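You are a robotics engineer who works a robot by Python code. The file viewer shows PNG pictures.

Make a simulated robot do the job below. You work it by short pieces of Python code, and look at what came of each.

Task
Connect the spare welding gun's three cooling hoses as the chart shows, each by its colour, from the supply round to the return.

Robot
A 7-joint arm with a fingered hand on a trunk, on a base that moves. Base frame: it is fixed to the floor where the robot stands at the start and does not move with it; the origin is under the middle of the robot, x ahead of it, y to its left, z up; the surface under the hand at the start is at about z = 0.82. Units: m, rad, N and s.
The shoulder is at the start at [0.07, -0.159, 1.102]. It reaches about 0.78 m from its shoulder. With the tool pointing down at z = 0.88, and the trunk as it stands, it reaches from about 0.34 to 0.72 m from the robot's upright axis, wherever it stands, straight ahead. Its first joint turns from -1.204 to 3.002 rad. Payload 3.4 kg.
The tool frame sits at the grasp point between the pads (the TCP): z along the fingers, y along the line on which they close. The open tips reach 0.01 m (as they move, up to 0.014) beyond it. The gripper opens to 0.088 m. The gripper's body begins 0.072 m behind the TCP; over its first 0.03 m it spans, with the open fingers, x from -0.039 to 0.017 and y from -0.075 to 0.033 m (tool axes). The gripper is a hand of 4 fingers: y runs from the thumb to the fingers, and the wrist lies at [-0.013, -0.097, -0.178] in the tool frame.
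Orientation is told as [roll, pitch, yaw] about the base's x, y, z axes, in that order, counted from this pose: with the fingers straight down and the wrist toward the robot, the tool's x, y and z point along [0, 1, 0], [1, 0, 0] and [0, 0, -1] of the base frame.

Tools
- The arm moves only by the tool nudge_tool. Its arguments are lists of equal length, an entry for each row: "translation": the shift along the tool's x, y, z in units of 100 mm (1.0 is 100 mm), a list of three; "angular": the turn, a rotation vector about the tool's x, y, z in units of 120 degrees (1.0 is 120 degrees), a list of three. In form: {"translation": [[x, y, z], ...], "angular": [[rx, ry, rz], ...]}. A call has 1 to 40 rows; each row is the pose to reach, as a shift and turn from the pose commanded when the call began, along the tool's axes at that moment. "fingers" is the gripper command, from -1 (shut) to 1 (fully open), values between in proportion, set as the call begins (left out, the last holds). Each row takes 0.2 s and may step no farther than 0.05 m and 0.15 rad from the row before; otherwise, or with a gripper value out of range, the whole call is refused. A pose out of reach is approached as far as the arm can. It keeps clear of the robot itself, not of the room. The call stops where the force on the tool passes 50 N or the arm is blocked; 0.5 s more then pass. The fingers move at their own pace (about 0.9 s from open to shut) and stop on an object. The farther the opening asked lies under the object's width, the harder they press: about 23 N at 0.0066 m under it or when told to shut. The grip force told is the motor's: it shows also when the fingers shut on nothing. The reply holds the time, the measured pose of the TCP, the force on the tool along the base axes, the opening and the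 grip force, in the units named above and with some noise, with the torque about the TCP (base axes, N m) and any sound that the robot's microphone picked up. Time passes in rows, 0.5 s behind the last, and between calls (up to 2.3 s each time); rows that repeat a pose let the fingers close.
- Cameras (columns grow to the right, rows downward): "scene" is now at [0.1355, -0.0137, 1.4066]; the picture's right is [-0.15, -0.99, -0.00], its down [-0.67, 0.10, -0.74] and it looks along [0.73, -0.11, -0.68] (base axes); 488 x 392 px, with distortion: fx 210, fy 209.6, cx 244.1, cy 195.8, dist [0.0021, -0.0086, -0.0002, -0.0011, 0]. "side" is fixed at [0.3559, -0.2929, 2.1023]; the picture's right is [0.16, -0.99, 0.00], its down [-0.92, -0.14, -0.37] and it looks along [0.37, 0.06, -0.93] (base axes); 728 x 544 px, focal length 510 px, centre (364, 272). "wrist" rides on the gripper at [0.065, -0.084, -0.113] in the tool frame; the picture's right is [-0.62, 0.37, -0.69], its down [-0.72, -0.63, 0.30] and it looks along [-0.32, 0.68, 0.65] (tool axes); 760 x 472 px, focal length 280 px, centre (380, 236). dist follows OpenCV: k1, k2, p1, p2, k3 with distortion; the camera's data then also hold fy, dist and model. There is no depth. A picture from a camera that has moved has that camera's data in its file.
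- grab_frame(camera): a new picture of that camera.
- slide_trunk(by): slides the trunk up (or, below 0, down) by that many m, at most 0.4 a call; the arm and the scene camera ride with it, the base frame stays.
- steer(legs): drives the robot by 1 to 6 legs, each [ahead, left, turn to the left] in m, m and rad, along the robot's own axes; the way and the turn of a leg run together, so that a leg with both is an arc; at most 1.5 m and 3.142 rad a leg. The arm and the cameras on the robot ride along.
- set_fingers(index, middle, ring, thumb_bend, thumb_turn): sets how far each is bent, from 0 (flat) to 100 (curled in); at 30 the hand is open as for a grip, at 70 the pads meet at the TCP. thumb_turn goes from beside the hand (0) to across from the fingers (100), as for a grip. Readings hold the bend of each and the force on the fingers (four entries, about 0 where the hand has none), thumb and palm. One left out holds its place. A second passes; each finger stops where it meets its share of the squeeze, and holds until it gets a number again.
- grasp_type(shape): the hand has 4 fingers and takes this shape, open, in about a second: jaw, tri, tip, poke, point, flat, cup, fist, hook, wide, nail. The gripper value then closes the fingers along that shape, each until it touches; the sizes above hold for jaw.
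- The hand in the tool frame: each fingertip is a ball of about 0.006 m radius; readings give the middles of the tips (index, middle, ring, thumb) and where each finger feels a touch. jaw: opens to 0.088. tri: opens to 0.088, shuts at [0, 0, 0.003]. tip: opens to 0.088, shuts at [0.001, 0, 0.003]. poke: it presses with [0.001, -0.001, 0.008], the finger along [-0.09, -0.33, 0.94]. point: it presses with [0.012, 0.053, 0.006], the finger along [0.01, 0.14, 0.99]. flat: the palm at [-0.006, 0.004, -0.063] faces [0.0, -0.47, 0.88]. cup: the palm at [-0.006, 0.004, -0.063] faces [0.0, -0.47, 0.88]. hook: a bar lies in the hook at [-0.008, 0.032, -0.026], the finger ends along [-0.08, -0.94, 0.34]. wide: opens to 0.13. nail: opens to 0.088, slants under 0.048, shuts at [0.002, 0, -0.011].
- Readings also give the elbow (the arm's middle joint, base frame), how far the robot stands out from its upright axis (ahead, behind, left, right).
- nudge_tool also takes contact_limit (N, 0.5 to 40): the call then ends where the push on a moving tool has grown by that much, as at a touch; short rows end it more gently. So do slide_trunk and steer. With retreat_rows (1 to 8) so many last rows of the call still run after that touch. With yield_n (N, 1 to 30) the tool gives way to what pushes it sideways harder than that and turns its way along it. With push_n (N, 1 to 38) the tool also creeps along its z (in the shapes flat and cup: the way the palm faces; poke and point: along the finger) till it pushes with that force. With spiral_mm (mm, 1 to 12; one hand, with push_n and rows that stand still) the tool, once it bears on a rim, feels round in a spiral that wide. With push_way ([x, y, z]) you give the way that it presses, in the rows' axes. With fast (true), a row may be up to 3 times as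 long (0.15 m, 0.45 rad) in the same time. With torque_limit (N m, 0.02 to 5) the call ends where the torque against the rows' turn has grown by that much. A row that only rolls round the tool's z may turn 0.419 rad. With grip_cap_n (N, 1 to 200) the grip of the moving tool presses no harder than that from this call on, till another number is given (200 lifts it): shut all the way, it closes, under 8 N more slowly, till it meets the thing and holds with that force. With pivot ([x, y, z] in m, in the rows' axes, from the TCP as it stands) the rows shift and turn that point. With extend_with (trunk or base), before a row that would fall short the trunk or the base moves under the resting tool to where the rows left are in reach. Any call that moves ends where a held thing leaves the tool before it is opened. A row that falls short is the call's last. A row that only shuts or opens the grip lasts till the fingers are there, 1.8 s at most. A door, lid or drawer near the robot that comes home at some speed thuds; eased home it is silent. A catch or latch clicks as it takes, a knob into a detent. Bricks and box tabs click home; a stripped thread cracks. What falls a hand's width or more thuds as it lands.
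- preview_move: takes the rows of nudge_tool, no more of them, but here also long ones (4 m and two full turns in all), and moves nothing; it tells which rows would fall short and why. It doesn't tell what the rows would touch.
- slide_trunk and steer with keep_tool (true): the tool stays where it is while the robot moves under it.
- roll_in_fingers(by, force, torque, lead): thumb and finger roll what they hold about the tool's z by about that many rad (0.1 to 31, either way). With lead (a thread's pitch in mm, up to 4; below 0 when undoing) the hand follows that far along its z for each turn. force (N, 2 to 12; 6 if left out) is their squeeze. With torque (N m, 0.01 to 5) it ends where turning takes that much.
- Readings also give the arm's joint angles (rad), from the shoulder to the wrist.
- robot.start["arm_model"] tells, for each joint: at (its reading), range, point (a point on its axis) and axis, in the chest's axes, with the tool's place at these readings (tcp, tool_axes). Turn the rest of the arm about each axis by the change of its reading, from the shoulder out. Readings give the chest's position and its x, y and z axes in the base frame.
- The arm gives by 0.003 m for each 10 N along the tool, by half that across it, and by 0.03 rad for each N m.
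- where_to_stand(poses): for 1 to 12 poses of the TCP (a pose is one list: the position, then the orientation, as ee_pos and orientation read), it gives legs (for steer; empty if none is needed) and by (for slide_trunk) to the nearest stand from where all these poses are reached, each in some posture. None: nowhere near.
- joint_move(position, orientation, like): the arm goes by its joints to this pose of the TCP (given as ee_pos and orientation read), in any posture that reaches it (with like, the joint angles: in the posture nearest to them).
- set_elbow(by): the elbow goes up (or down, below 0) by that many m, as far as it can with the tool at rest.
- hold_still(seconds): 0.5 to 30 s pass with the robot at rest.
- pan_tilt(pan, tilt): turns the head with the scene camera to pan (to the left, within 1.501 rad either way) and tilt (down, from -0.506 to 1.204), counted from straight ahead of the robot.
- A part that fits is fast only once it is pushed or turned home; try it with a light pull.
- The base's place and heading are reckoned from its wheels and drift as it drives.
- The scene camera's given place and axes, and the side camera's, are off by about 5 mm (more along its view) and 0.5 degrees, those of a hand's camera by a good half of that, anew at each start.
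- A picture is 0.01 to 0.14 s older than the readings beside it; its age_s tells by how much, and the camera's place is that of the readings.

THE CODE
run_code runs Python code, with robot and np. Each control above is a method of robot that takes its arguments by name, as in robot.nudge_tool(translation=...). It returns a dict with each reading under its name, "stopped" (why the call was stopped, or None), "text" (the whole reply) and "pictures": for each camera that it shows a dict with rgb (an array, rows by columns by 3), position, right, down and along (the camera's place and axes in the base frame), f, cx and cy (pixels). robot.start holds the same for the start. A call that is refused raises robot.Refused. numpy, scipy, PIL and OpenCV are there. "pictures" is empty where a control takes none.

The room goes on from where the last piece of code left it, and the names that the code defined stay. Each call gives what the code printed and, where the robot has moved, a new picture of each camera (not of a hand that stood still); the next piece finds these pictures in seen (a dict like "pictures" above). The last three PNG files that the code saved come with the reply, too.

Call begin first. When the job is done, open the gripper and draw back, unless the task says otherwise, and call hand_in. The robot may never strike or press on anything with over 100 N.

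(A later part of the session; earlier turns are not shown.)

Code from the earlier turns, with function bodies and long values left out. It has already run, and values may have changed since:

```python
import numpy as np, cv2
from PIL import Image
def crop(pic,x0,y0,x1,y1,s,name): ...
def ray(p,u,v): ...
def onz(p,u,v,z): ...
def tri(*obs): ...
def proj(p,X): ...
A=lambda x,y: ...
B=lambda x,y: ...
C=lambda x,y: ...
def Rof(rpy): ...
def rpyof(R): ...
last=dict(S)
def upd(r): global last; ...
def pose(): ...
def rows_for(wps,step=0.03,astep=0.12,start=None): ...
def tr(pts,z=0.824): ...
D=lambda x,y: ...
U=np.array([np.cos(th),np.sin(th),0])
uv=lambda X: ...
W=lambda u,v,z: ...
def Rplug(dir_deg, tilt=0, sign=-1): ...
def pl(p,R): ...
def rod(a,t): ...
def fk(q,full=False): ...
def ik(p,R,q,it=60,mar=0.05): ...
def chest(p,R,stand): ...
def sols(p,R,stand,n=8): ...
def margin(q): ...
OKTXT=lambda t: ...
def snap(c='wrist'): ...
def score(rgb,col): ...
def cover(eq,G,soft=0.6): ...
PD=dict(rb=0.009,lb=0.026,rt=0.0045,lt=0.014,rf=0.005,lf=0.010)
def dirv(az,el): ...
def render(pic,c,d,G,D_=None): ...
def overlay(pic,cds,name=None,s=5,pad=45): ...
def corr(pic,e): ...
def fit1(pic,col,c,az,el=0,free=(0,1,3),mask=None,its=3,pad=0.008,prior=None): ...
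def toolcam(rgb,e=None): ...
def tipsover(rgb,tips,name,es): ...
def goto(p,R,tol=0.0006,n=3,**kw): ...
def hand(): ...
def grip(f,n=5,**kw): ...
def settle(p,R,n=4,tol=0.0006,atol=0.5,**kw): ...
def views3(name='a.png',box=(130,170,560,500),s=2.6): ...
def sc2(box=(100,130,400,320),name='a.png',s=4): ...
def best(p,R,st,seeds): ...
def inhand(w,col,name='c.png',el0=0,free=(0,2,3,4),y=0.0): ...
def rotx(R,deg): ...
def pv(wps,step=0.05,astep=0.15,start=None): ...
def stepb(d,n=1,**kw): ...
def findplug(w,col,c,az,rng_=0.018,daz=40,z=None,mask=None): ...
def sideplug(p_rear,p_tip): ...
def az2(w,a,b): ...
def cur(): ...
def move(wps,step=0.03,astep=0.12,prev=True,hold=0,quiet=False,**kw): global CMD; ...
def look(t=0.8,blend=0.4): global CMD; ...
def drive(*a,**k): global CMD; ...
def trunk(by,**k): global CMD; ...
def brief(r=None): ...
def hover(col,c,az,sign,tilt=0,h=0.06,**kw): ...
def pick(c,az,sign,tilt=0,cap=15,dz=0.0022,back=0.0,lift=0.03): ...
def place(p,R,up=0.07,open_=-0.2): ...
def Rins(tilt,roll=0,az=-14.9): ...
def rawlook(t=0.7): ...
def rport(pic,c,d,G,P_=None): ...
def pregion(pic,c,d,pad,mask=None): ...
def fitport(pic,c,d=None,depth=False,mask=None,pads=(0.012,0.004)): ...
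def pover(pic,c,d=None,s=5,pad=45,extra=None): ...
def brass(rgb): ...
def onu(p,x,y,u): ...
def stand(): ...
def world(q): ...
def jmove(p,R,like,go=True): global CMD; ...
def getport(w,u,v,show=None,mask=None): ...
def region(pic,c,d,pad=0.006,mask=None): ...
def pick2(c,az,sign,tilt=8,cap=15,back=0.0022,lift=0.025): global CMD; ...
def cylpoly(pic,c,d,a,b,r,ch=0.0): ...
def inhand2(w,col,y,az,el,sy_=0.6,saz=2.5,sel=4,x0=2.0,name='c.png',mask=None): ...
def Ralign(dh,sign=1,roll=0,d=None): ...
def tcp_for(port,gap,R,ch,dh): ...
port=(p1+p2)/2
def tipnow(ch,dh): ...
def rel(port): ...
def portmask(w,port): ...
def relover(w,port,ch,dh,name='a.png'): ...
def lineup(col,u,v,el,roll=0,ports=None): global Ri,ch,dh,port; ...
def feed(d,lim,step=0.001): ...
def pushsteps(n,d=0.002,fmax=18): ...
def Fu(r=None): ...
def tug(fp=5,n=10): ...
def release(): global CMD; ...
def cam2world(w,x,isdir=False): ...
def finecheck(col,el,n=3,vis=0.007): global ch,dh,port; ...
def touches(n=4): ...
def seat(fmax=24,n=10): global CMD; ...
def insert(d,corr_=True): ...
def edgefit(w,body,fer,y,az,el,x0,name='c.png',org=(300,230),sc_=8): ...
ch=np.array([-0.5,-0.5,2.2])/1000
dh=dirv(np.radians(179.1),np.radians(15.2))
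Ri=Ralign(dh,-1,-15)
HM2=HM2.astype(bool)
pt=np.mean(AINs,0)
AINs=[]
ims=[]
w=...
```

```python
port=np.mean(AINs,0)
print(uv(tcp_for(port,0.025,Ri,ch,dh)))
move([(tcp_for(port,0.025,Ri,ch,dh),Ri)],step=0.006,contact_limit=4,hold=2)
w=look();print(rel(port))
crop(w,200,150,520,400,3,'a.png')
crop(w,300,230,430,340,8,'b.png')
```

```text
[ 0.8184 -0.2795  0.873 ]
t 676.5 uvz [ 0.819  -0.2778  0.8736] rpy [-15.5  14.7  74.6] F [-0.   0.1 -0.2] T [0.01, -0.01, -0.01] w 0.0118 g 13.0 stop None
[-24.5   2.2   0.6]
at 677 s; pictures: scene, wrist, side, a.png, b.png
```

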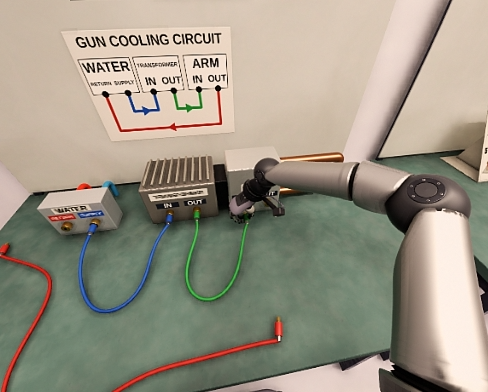

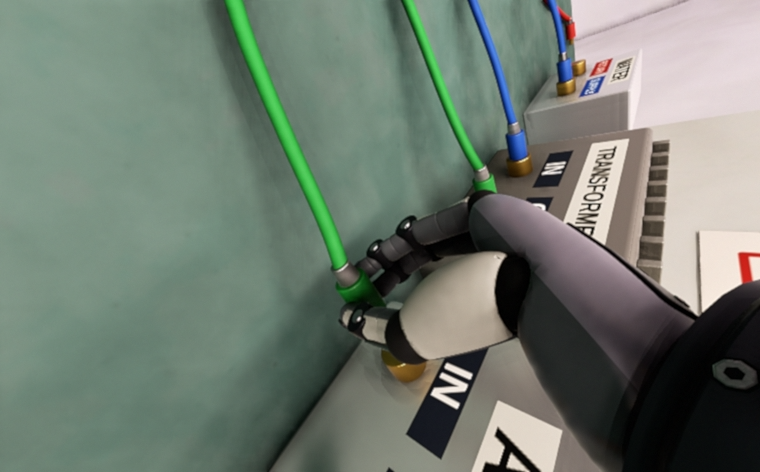

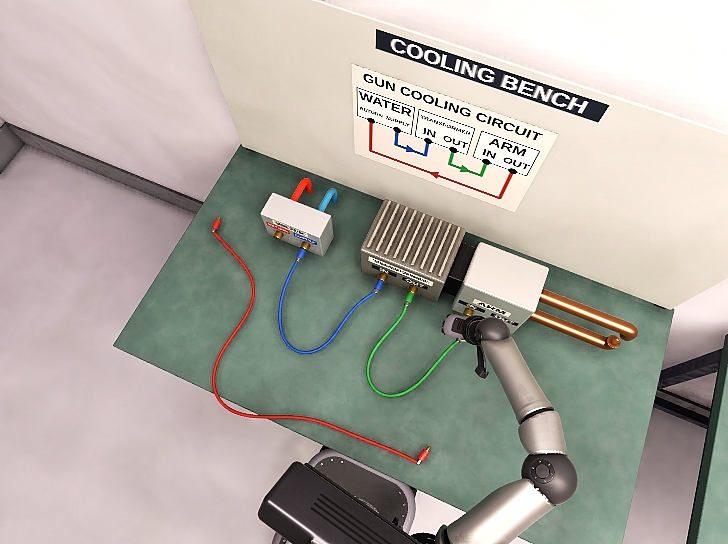

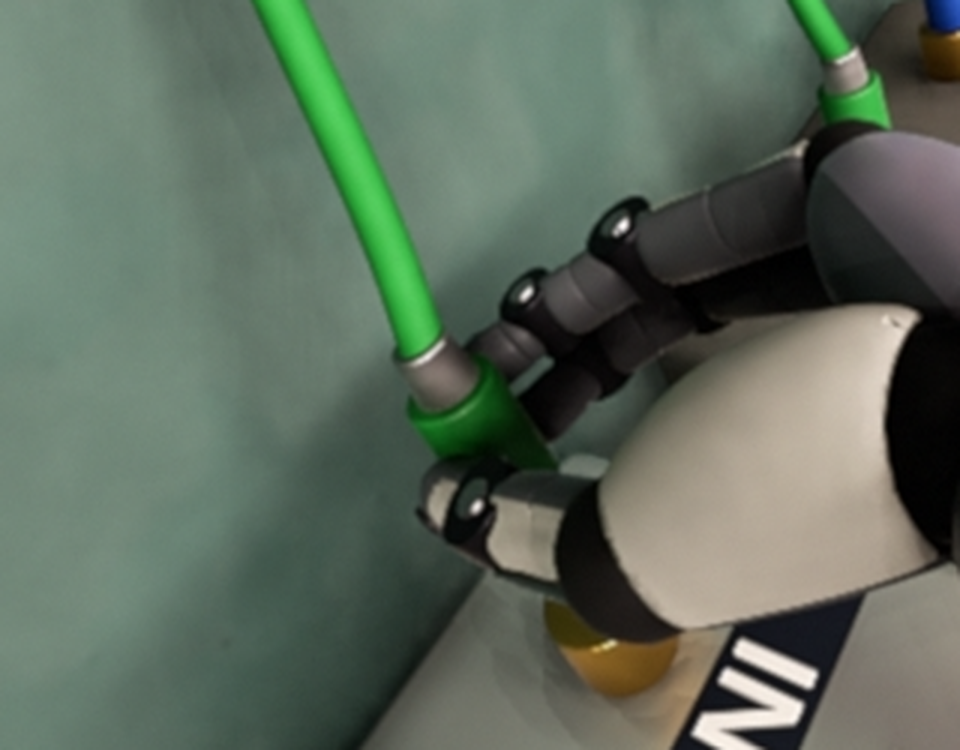

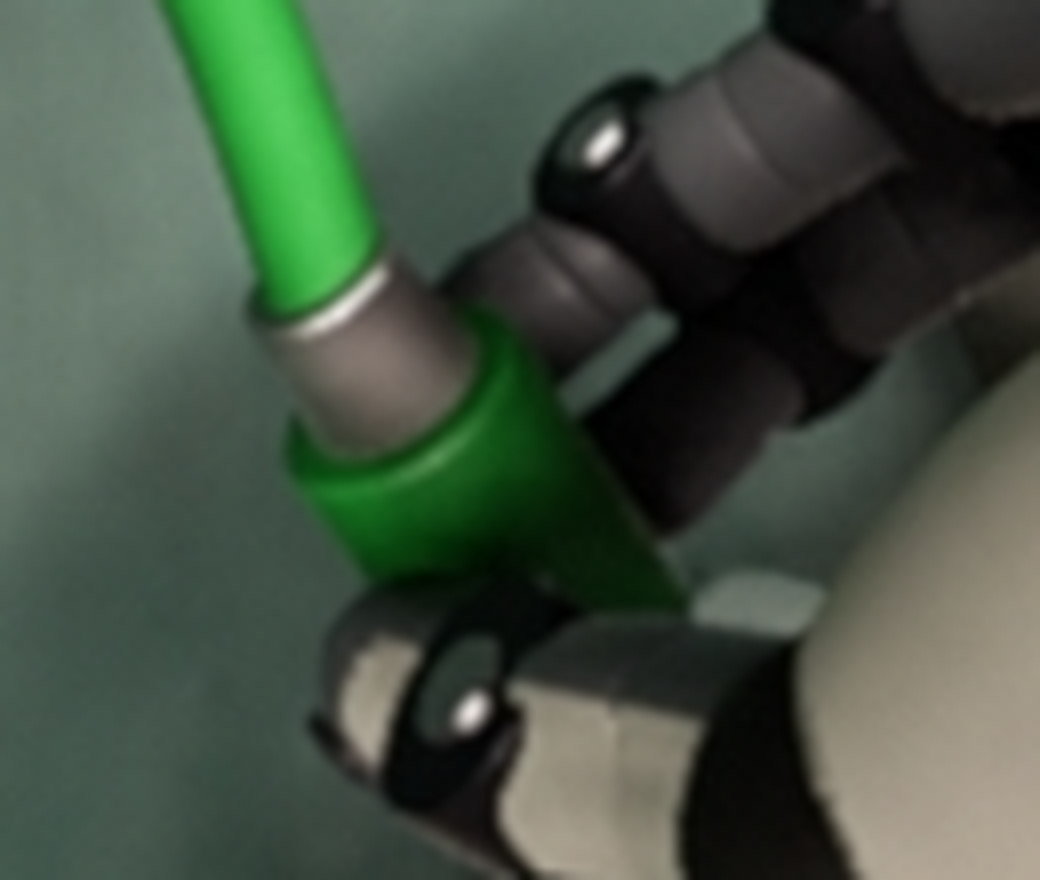

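```python
move([(tcp_for(port,0.007,Ri,ch,dh),Ri)],step=0.003,contact_limit=4,hold=2)
w=look(0.8,0);print(rel(port))
e=rel(port)/1000
p,R=cur()
move([(p+W(0,-0.8*e[1],-0.8*e[2]),R)],hold=2,prev=False)
w=look(0.8,0);print(rel(port))
relover(w,port,ch,dh)
```

```text
t 679.0 uvz [ 0.8361 -0.2803  0.8727] rpy [-15.4  14.8  74.7] F [ 0.5 -0.  -0.1] T [0.0, 0.02, 0.04] w 0.0118 g 13.0 stop None
[-7.2 -0.8 -0.1]
t 680.5 uvz [ 0.8367 -0.2796  0.8746] rpy [-15.5  14.8  74.5] F [-0.7 -0.1 -0.7] T [0.01, 0.02, -0.02] w 0.0118 g 12.7 stop None
[-6.6  0.1  1.6]
at 681 s; pictures: scene, wrist, side, a.png
```

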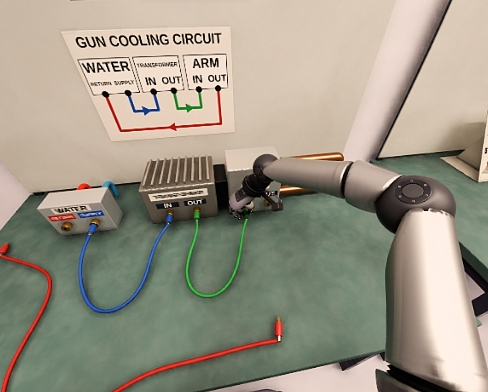

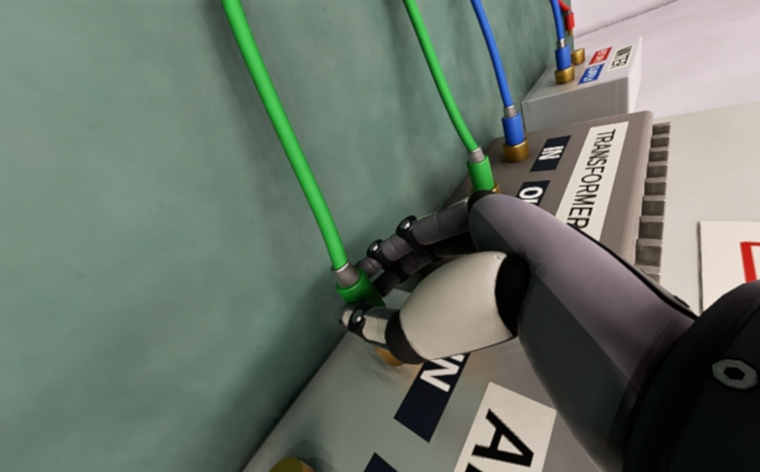

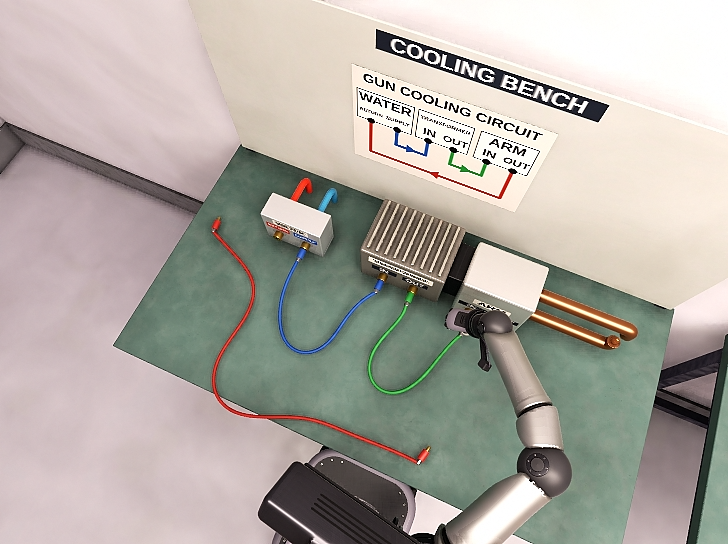

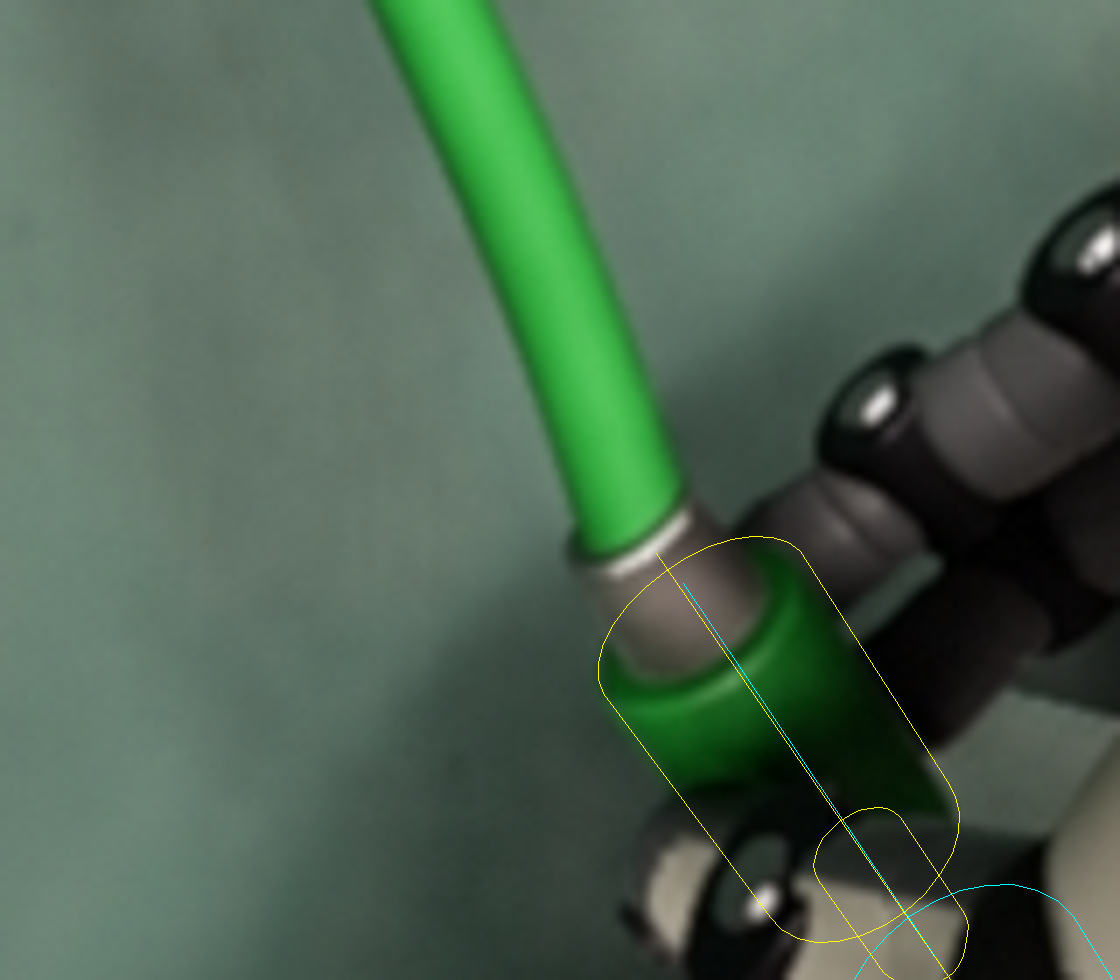

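```python
for i in range(3):
    upd(robot.hold_still(seconds=0.5));print(rel(port))
print(uv(cur()[0]),uv(tcp_for(port,0.007,Ri,ch,dh)))
p,R=cur()
move([(tcp_for(port,0.007,Ri,ch,dh),Ri)],hold=2,prev=False);print(rel(port))
r=feed(0.015,6)
```

```text
[-6.6  0.1  1.6]
[-6.6  0.1  1.6]
[-6.6  0.1  1.6]
[ 0.8364 -0.2789  0.8731] [ 0.8364 -0.2795  0.873 ]
t 683.5 uvz [ 0.8367 -0.2796  0.8745] rpy [-15.5  14.8  74.5] F [-0.  -0.3 -0.8] T [0.01, -0.01, 0.02] w 0.0123 g 13.5 stop None
[-6.6  0.1  1.6]
t 687.4 uvz [ 0.8481 -0.2784  0.8739] rpy [-15.4  14.7  74.2] F [-2.7  1.5  1. ] T [0.01, -0.02, 0.04] w 0.011 g 12.7 stop stopped in row 15: the force on the tool changed by as much as was asked; the commanded pose now lies on the row's line, as far along as the tool got
  rel [4.7 1.2 0.9] F [-3.4  1.5  0.5] []
at 688 s; pictures: scene, wrist, side
```

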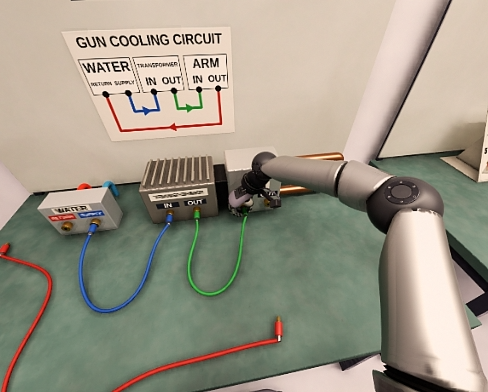

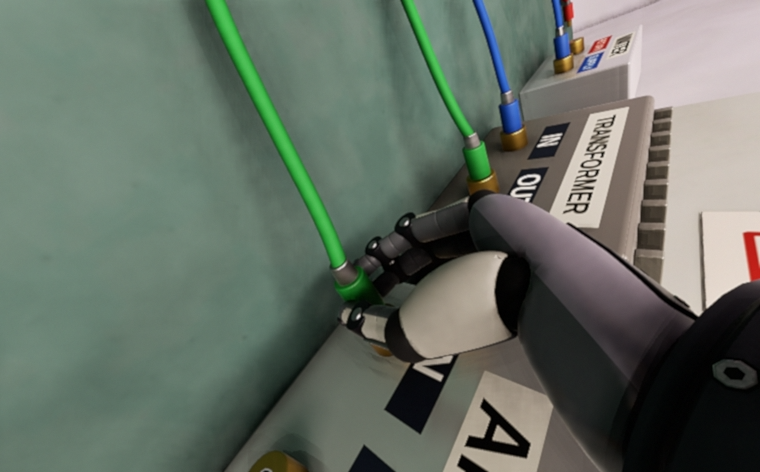

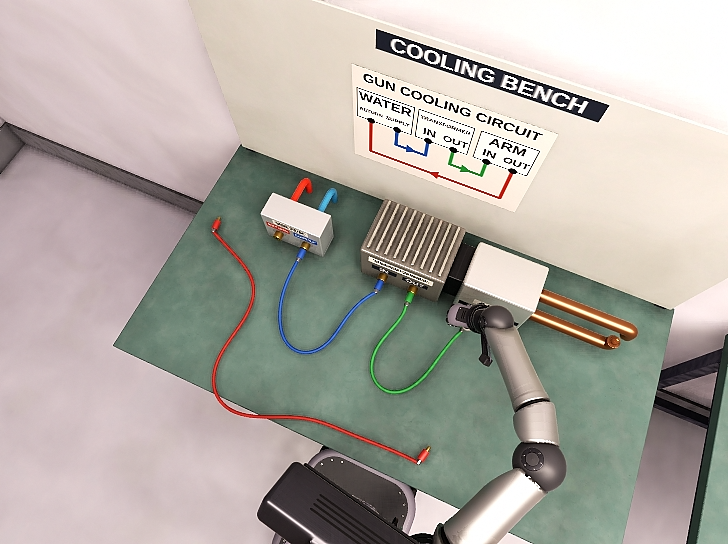

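```python
w=look(0.5,0);relover(w,port,ch,dh);hand()
```

```text
tips [[0.008, 0.0118, 0.0033], [-0.0081, 0.0108, 0.004], [-0.0208, -0.0024, -0.0547], [0.0012, -0.0126, 0.002]] ff [6.1, 6.6, 0.1, 0.1, 10.9, 0.0] touch [[0.008, 0.0082, 0.0033], [-0.008, 0.0076, 0.0053], None, [0.0012, -0.0096, 0.0024]] q [1.97, 0.483, 0.92, 1.293, -0.834, -0.859, -1.189]
at 688 s; pictures: scene, wrist, side, a.png
```

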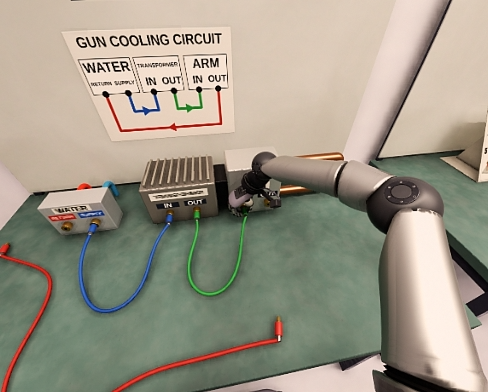

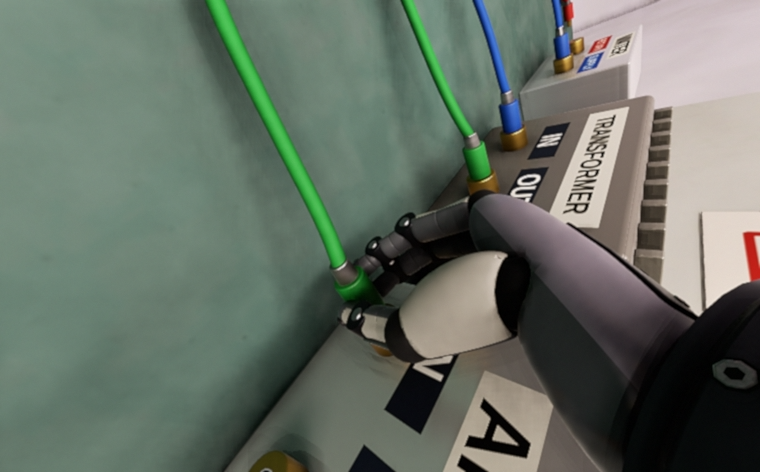

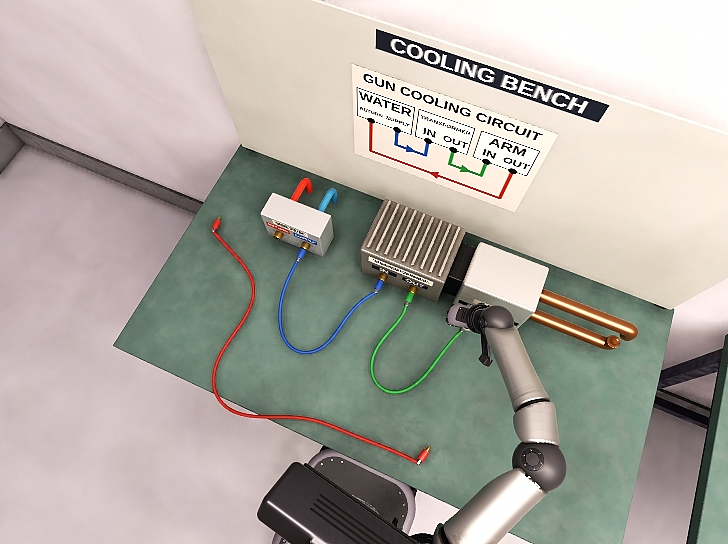

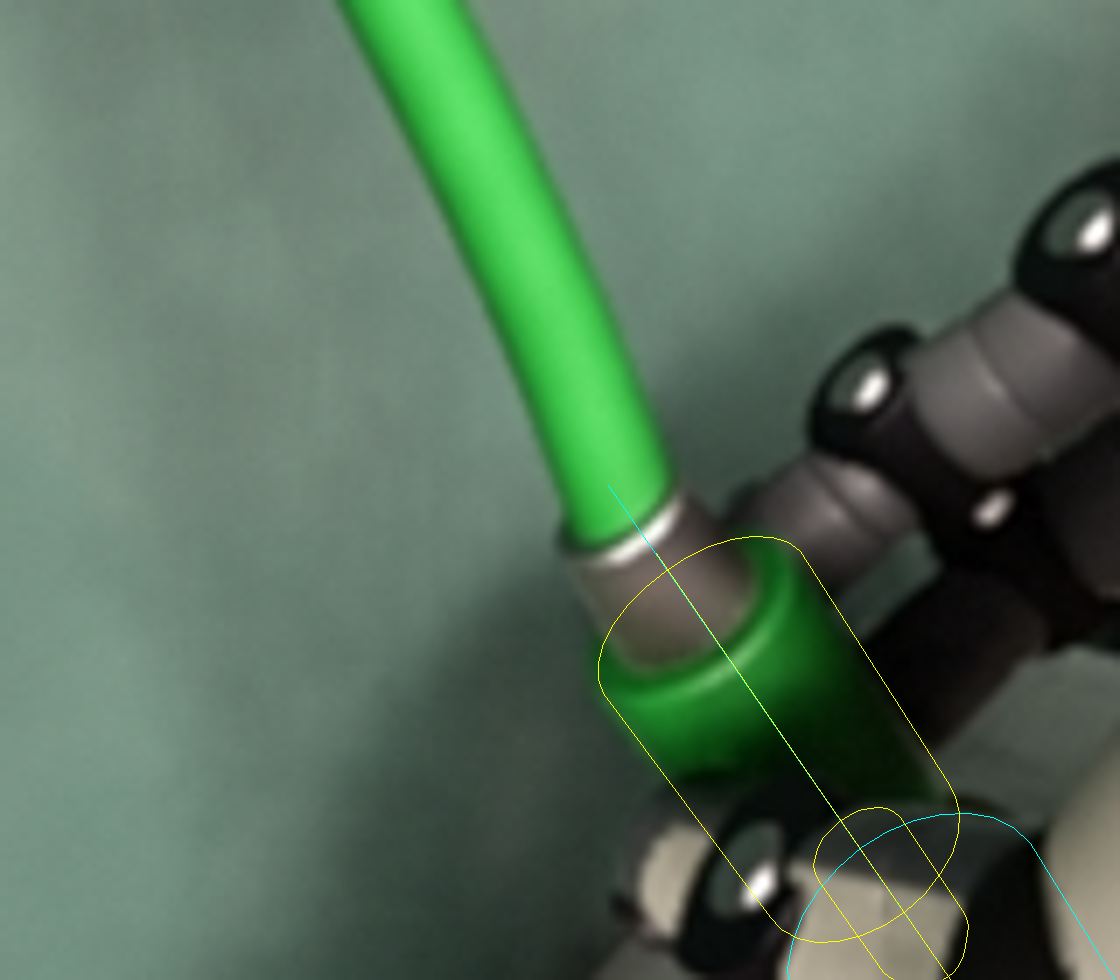

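```python
ok=seat();print(ok)
w=look(0.5,0);relover(w,port,ch,dh)
```

```text
0 rel [5.1 1.1 0.4] F [-5.1  2.2  0.6] T [0.01, -0.05, 0.05] w 0.011 g 12.8 None None
1 rel [7.7 1.4 0.8] F [-5.9  2.7 -0.6] T [-0.02, 0.01, 0.04] w 0.0104 g 22.0 None None
2 rel [7.3 1.9 0.8] F [-9.1  2.8 -0.5] T [0.03, 0.04, 0.07] w 0.0098 g 22.1 None None
3 rel [8.  3.3 0.7] F [-10.    3.2  -0.2] T [0.0, 0.05, 0.06] w 0.0101 g 22.1 None None
4 rel [8.5 3.4 0.5] F [-13.6   2.5   0.1] T [0.0, 0.06, 0.11] w 0.0104 g 21.6 None None
5 rel [10.1  1.8  1. ] F [-16.    1.9  -0.5] T [0.01, 0.06, 0.03] w 0.0104 g 21.3 None None
6 rel [11.4  1.9  1. ] F [-17.1   1.8   0. ] T [0.01, 0.09, 0.1] w 0.01 g 21.8 None None
7 rel [11.7  1.9  1.1] F [-18.1   1.8  -0.4] T [-0.02, 0.07, 0.1] w 0.01 g 22.2 None None
8 rel [12.6  1.6  1.8] F [-21.6   2.   -0.4] T [0.04, 0.1, 0.12] w 0.01 g 21.5 None None
9 rel [13.   1.6  1.8] F [-26.    2.   -0.2] T [0.04, 0.13, 0.21] w 0.01 g 21.5 None None
tips [[0.0066, 0.0123, 0.0037], [-0.0078, 0.0089, 0.0031], [-0.0208, -0.0024, -0.0547], [0.0031, -0.0119, 0.0021]] ff [11.4, 22.8, 0.0, 0.1, 21.1, 0.1] touch [[0.0072, 0.0087, 0.0028], [-0.0091, 0.0081, 0.0064], None, [0.0035, -0.0085, 0.0028]] q [1.922, 0.436, 0.944, 1.173, -0.796, -0.92, -1.25]
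False
at 696 s; pictures: scene, wrist, side, a.png
```

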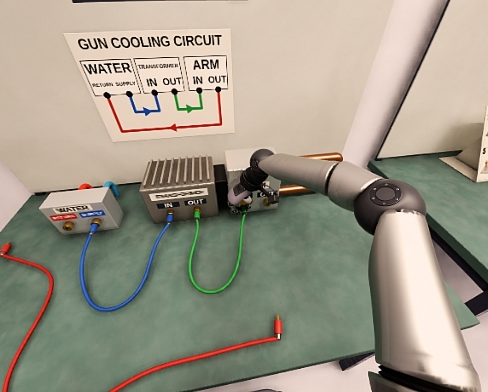

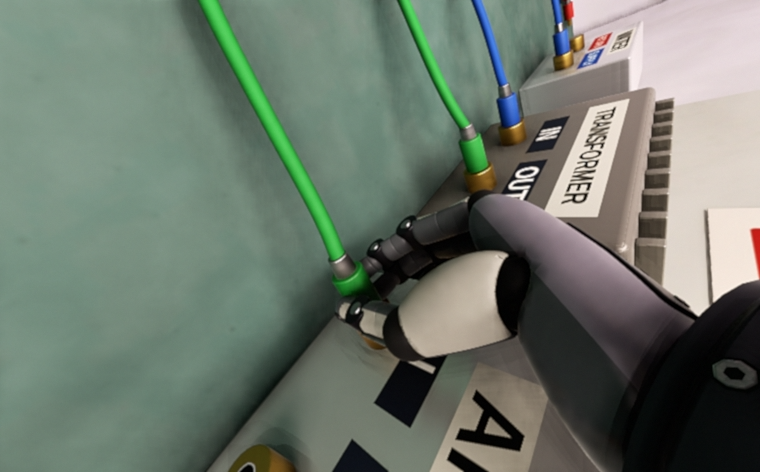

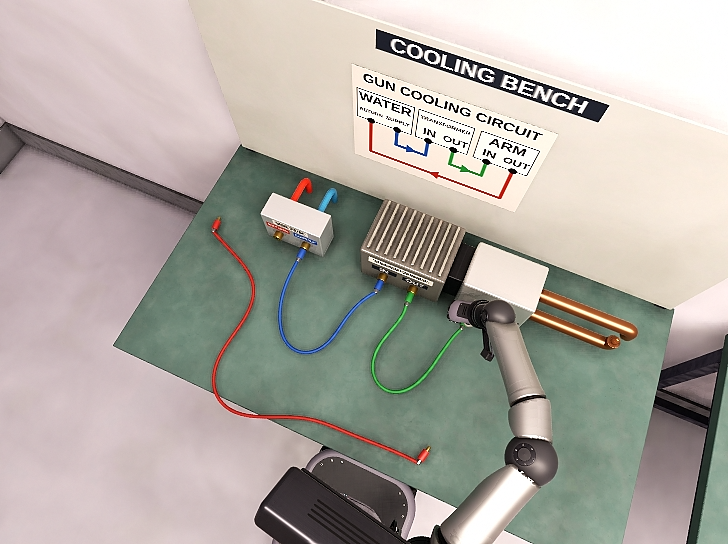

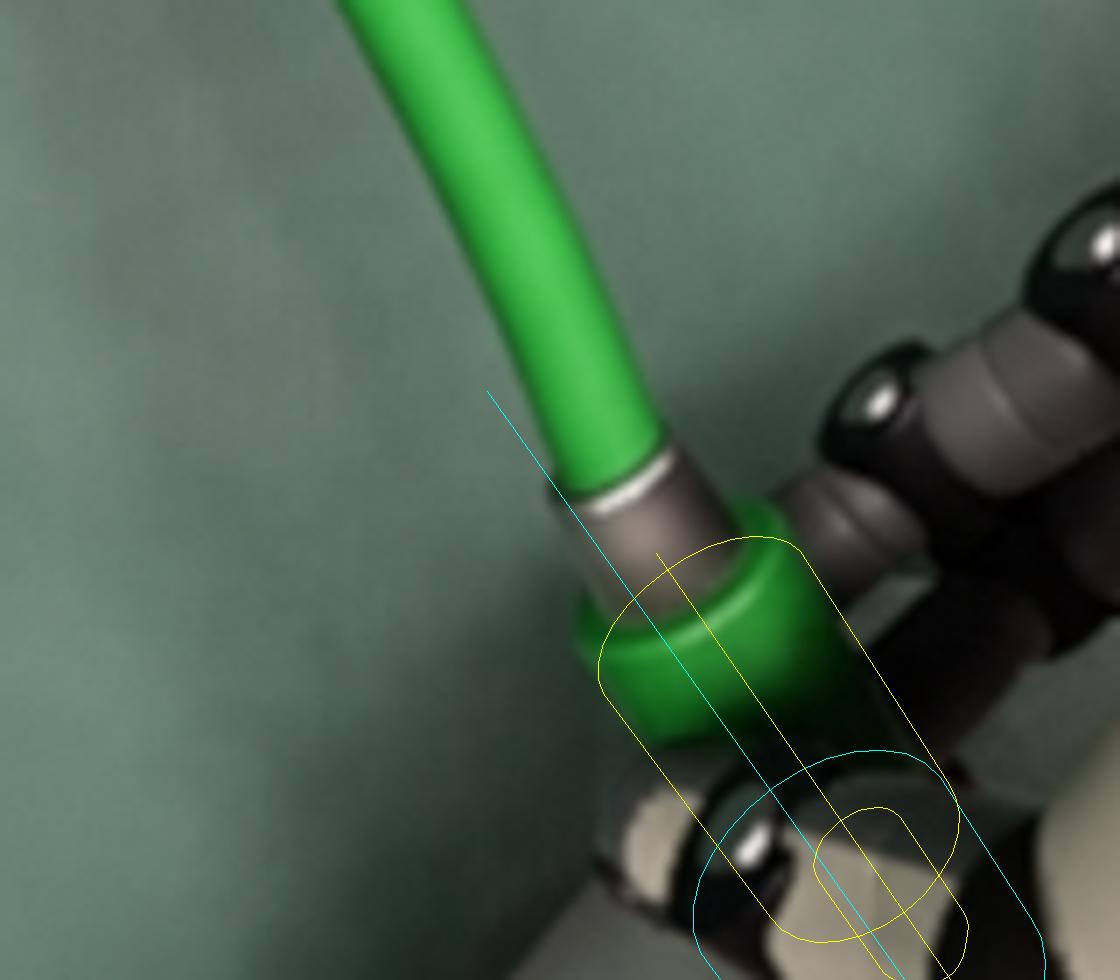

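```python
for i in range(5):
    r=stepb(-0.002*U,3);print(i,rel(port),np.round(Fu(r),1),r.get('heard'));hand()
w=look(0.5,0);relover(w,port,ch,dh)
```

```text
0 [13.   1.6  1.7] [-23.7   1.6  -0.1] None
tips [[0.0066, 0.0123, 0.0037], [-0.0078, 0.0089, 0.0031], [-0.0208, -0.0024, -0.0547], [0.0031, -0.0119, 0.0021]] ff [11.1, 20.2, 0.1, 0.0, 21.3, 0.1] touch [[0.0068, 0.0087, 0.0033], [-0.0086, 0.0074, 0.0052], None, [0.0027, -0.0087, 0.0029]] q [1.925, 0.44, 0.942, 1.182, -0.798, -0.915, -1.244]
1 [12.6  1.6  1.9] [-17.9   2.6   0. ] None
tips [[0.0066, 0.0123, 0.0037], [-0.0078, 0.0089, 0.0031], [-0.0208, -0.0024, -0.0547], [0.0031, -0.0119, 0.0021]] ff [11.3, 16.8, 0.1, 0.0, 20.8, 0.0] touch [[0.0073, 0.0086, 0.0033], [-0.0085, 0.008, 0.0053], None, [0.0028, -0.0077, 0.0026]] q [1.934, 0.449, 0.937, 1.201, -0.803, -0.902, -1.237]
2 [12.4  1.6  1.9] [-14.5   2.4   0.2] None
tips [[0.0066, 0.0123, 0.0037], [-0.0078, 0.0089, 0.0031], [-0.0208, -0.0024, -0.0547], [0.0031, -0.0119, 0.0021]] ff [11.4, 14.8, 0.0, 0.0, 20.8, 0.0] touch [[0.0068, 0.0089, 0.0026], [-0.0092, 0.0082, 0.0041], None, [0.0024, -0.0082, 0.0031]] q [1.939, 0.45, 0.935, 1.21, -0.806, -0.897, -1.234]
3 [12.2  1.4  1.8] [-11.8   2.2   0.3] None
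tips [[0.0066, 0.0123, 0.0037], [-0.0078, 0.0089, 0.0031], [-0.0208, -0.0024, -0.0547], [0.0031, -0.0119, 0.0021]] ff [11.4, 13.5, 0.0, 0.0, 20.8, 0.0] touch [[0.0071, 0.0089, 0.0022], [-0.0095, 0.0079, 0.0049], None, [0.0033, -0.0076, 0.003]] q [1.941, 0.454, 0.934, 1.216, -0.808, -0.894, -1.23]
4 [10.7  3.1  0.4] [-8.8  3.   0.3] None
tips [[0.0066, 0.0123, 0.0037], [-0.0081, 0.0096, 0.0036], [-0.0208, -0.0024, -0.0547], [0.0031, -0.0119, 0.0021]] ff [11.4, 12.1, 0.0, 0.0, 20.8, 0.1] touch [[0.0071, 0.0093, 0.0032], [-0.0095, 0.0083, 0.0037], None, [0.0021, -0.0079, 0.0031]] q [1.946, 0.457, 0.93, 1.229, -0.812, -0.885, -1.223]
at 700 s; pictures: scene, wrist, side, a.png
```

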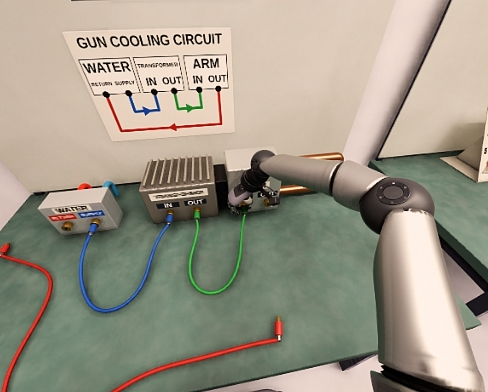

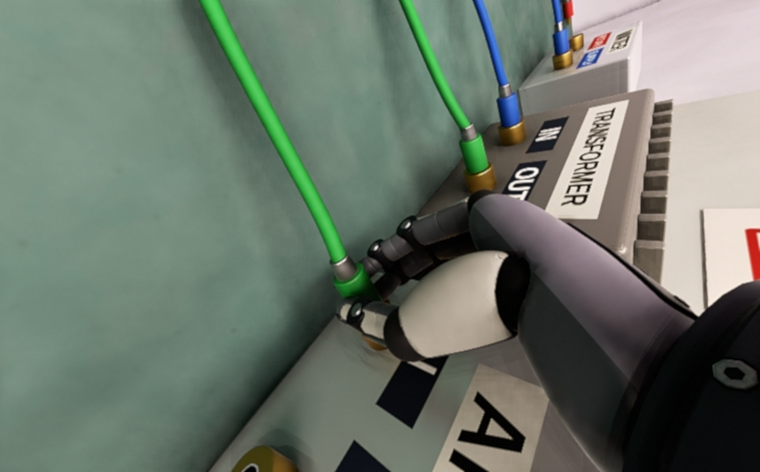

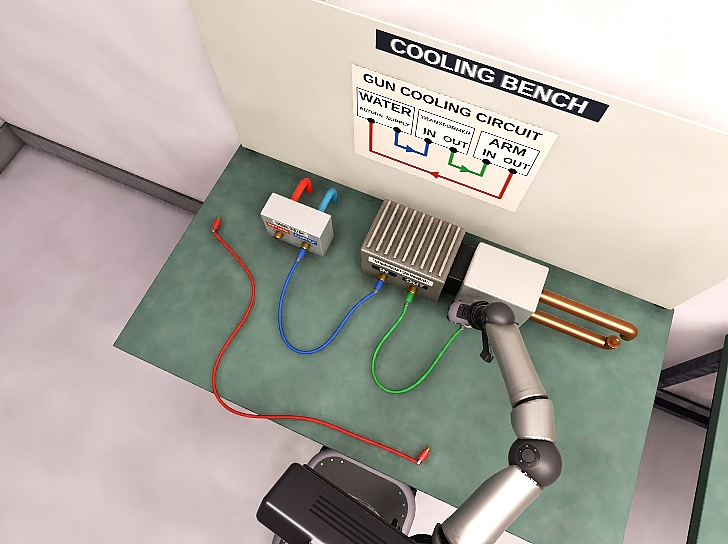

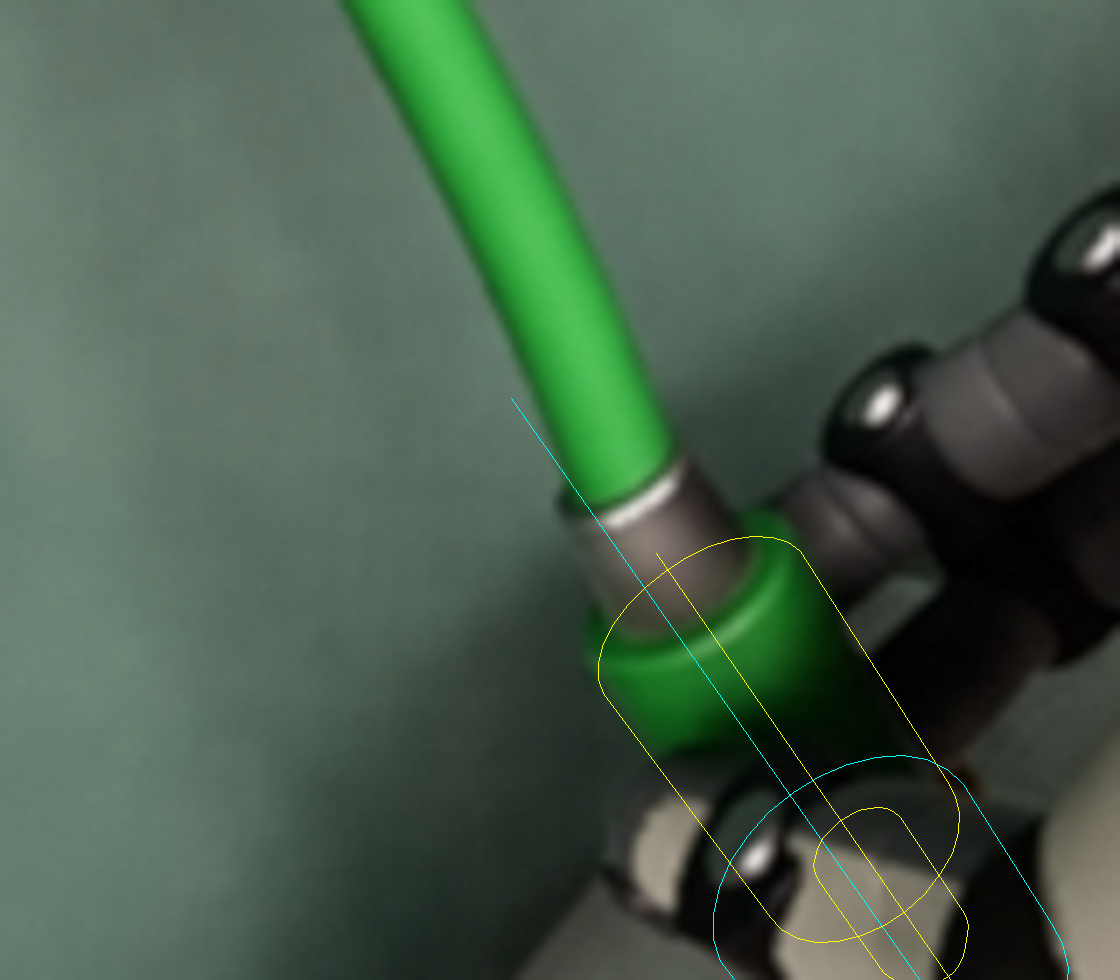

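```python
for i in range(4):
    r=stepb(-0.0015*U,3);f=Fu(r);print(i,rel(port),np.round(f,1),r.get('heard'));hand()
    if f[0]>-1: break
print(last.keys());print({k:last[k] for k in last if 'bend' in k})
w=look(0.5,0);relover(w,port,ch,dh)
```

```text
0 [10.6  3.   0.4] [-5.9  2.8  0.3] None
tips [[0.0066, 0.0123, 0.0037], [-0.0081, 0.0096, 0.0036], [-0.0208, -0.0024, -0.0547], [0.002, -0.0124, 0.0022]] ff [11.6, 11.8, 0.1, 0.0, 20.6, 0.0] touch [[0.0068, 0.0091, 0.0037], [-0.0087, 0.0076, 0.004], None, [0.0025, -0.0083, 0.002]] q [1.95, 0.461, 0.929, 1.236, -0.813, -0.881, -1.22]
1 [11.2  1.9  0.7] [-2.7  3.3 -0. ] None
tips [[0.0064, 0.0123, 0.0036], [-0.009, 0.0105, 0.0032], [-0.0208, -0.0024, -0.0547], [0.002, -0.0124, 0.0022]] ff [11.7, 11.7, 0.0, 0.0, 20.2, 0.0] touch [[0.0061, 0.0096, 0.003], [-0.0081, 0.0075, 0.004], None, [0.0016, -0.008, 0.0019]] q [1.957, 0.464, 0.925, 1.248, -0.815, -0.874, -1.215]
2 [11.1  1.8  0.7] [-0.   3.5 -0.6] None
tips [[0.0064, 0.0123, 0.0036], [-0.009, 0.0105, 0.0032], [-0.0208, -0.0024, -0.0547], [0.002, -0.0124, 0.0022]] ff [11.8, 11.7, 0.0, 0.0, 19.9, 0.0] touch [[0.0064, 0.0089, 0.0025], [-0.0079, 0.0088, 0.0045], None, [0.0017, -0.0078, 0.0018]] q [1.96, 0.468, 0.923, 1.255, -0.819, -0.871, -1.211]
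dict_keys(['stopped', 'text', 'clock', 'ee_pos', 'orientation', 'force', 'mean force', 'ft_torque', 'gripper_width', 'grip_force', 'shape', 'bend', 'finger forces', 'fingertips', 'touch', 'joint angles', 'elbow', "joints allow a turn about the tool's z of", 'trunk travel left (down, up)', 'robot x, y, heading', 'stands out', 'chest position', 'chest axes', 'head pan, tilt', 'pictures'])
{'bend': [64.0, 66.0, 100.0, 65.0, 100.0]}
at 703 s; pictures: scene, wrist, side, a.png
```

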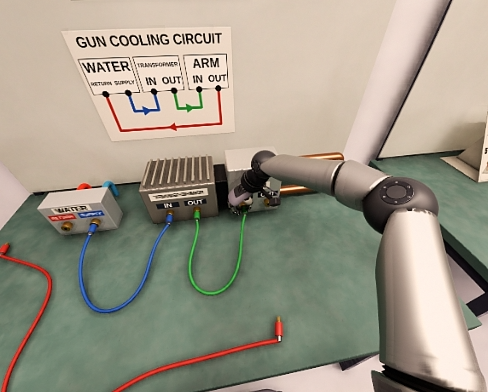

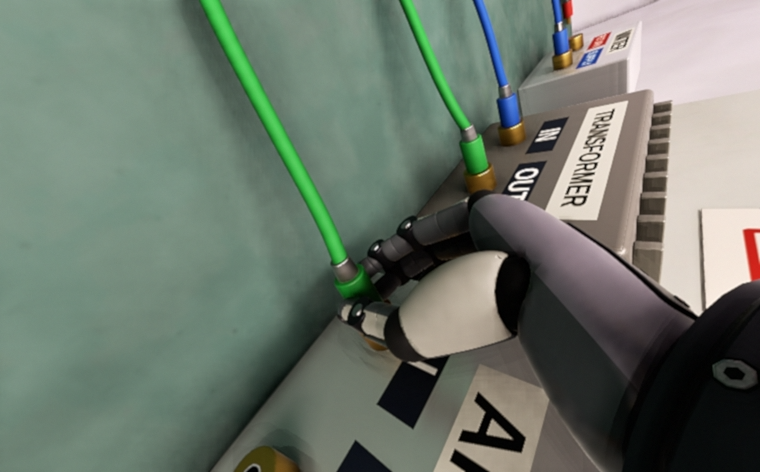

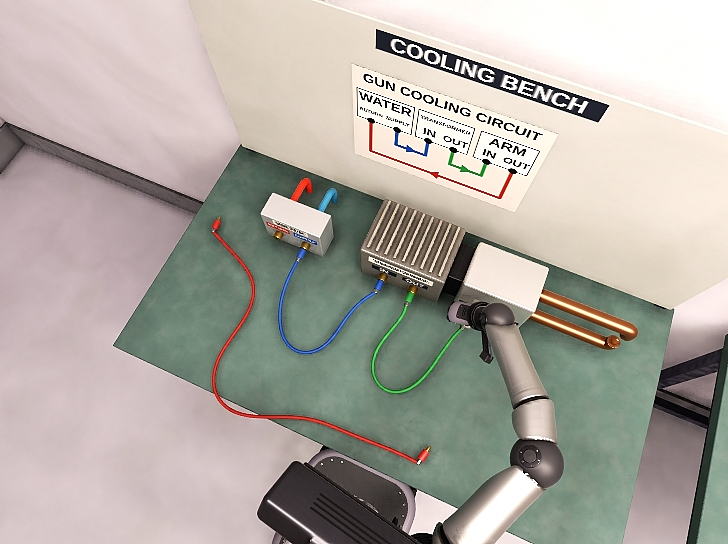

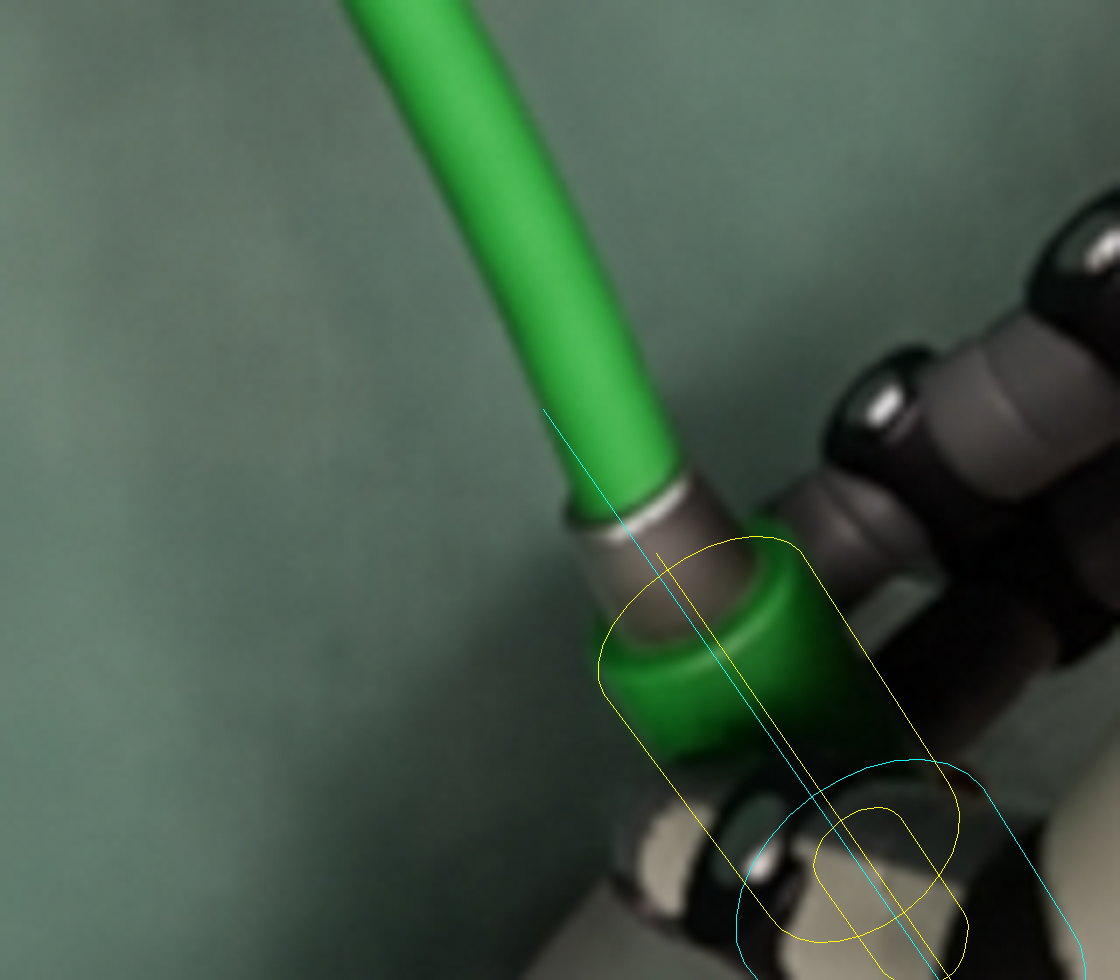

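```python
CMD=None
grip(-0.4,4)
w=look(0.5,0);relover(w,port,ch,dh);print(rel(port));hand()
```

```text
t 704.6 uvz [ 0.8556 -0.2798  0.8731] rpy [-15.4  14.8  74.2] F [-0.4  0.9 -0. ] T [0.0, 0.04, -0.02] w 0.0263 g 0.1 stop None
[12.2 -0.3  0.1]
tips [[0.0071, 0.0197, 0.0033], [-0.0076, 0.0194, 0.0032], [-0.0211, -0.0061, -0.0476], [-0.0005, -0.0201, 0.0018]] ff [0.1, 0.0, 0.0, 0.0, 0.0, 0.0] touch None q [1.96, 0.469, 0.92, 1.257, -0.819, -0.869, -1.21]
at 705 s; pictures: scene, wrist, side, a.png
```

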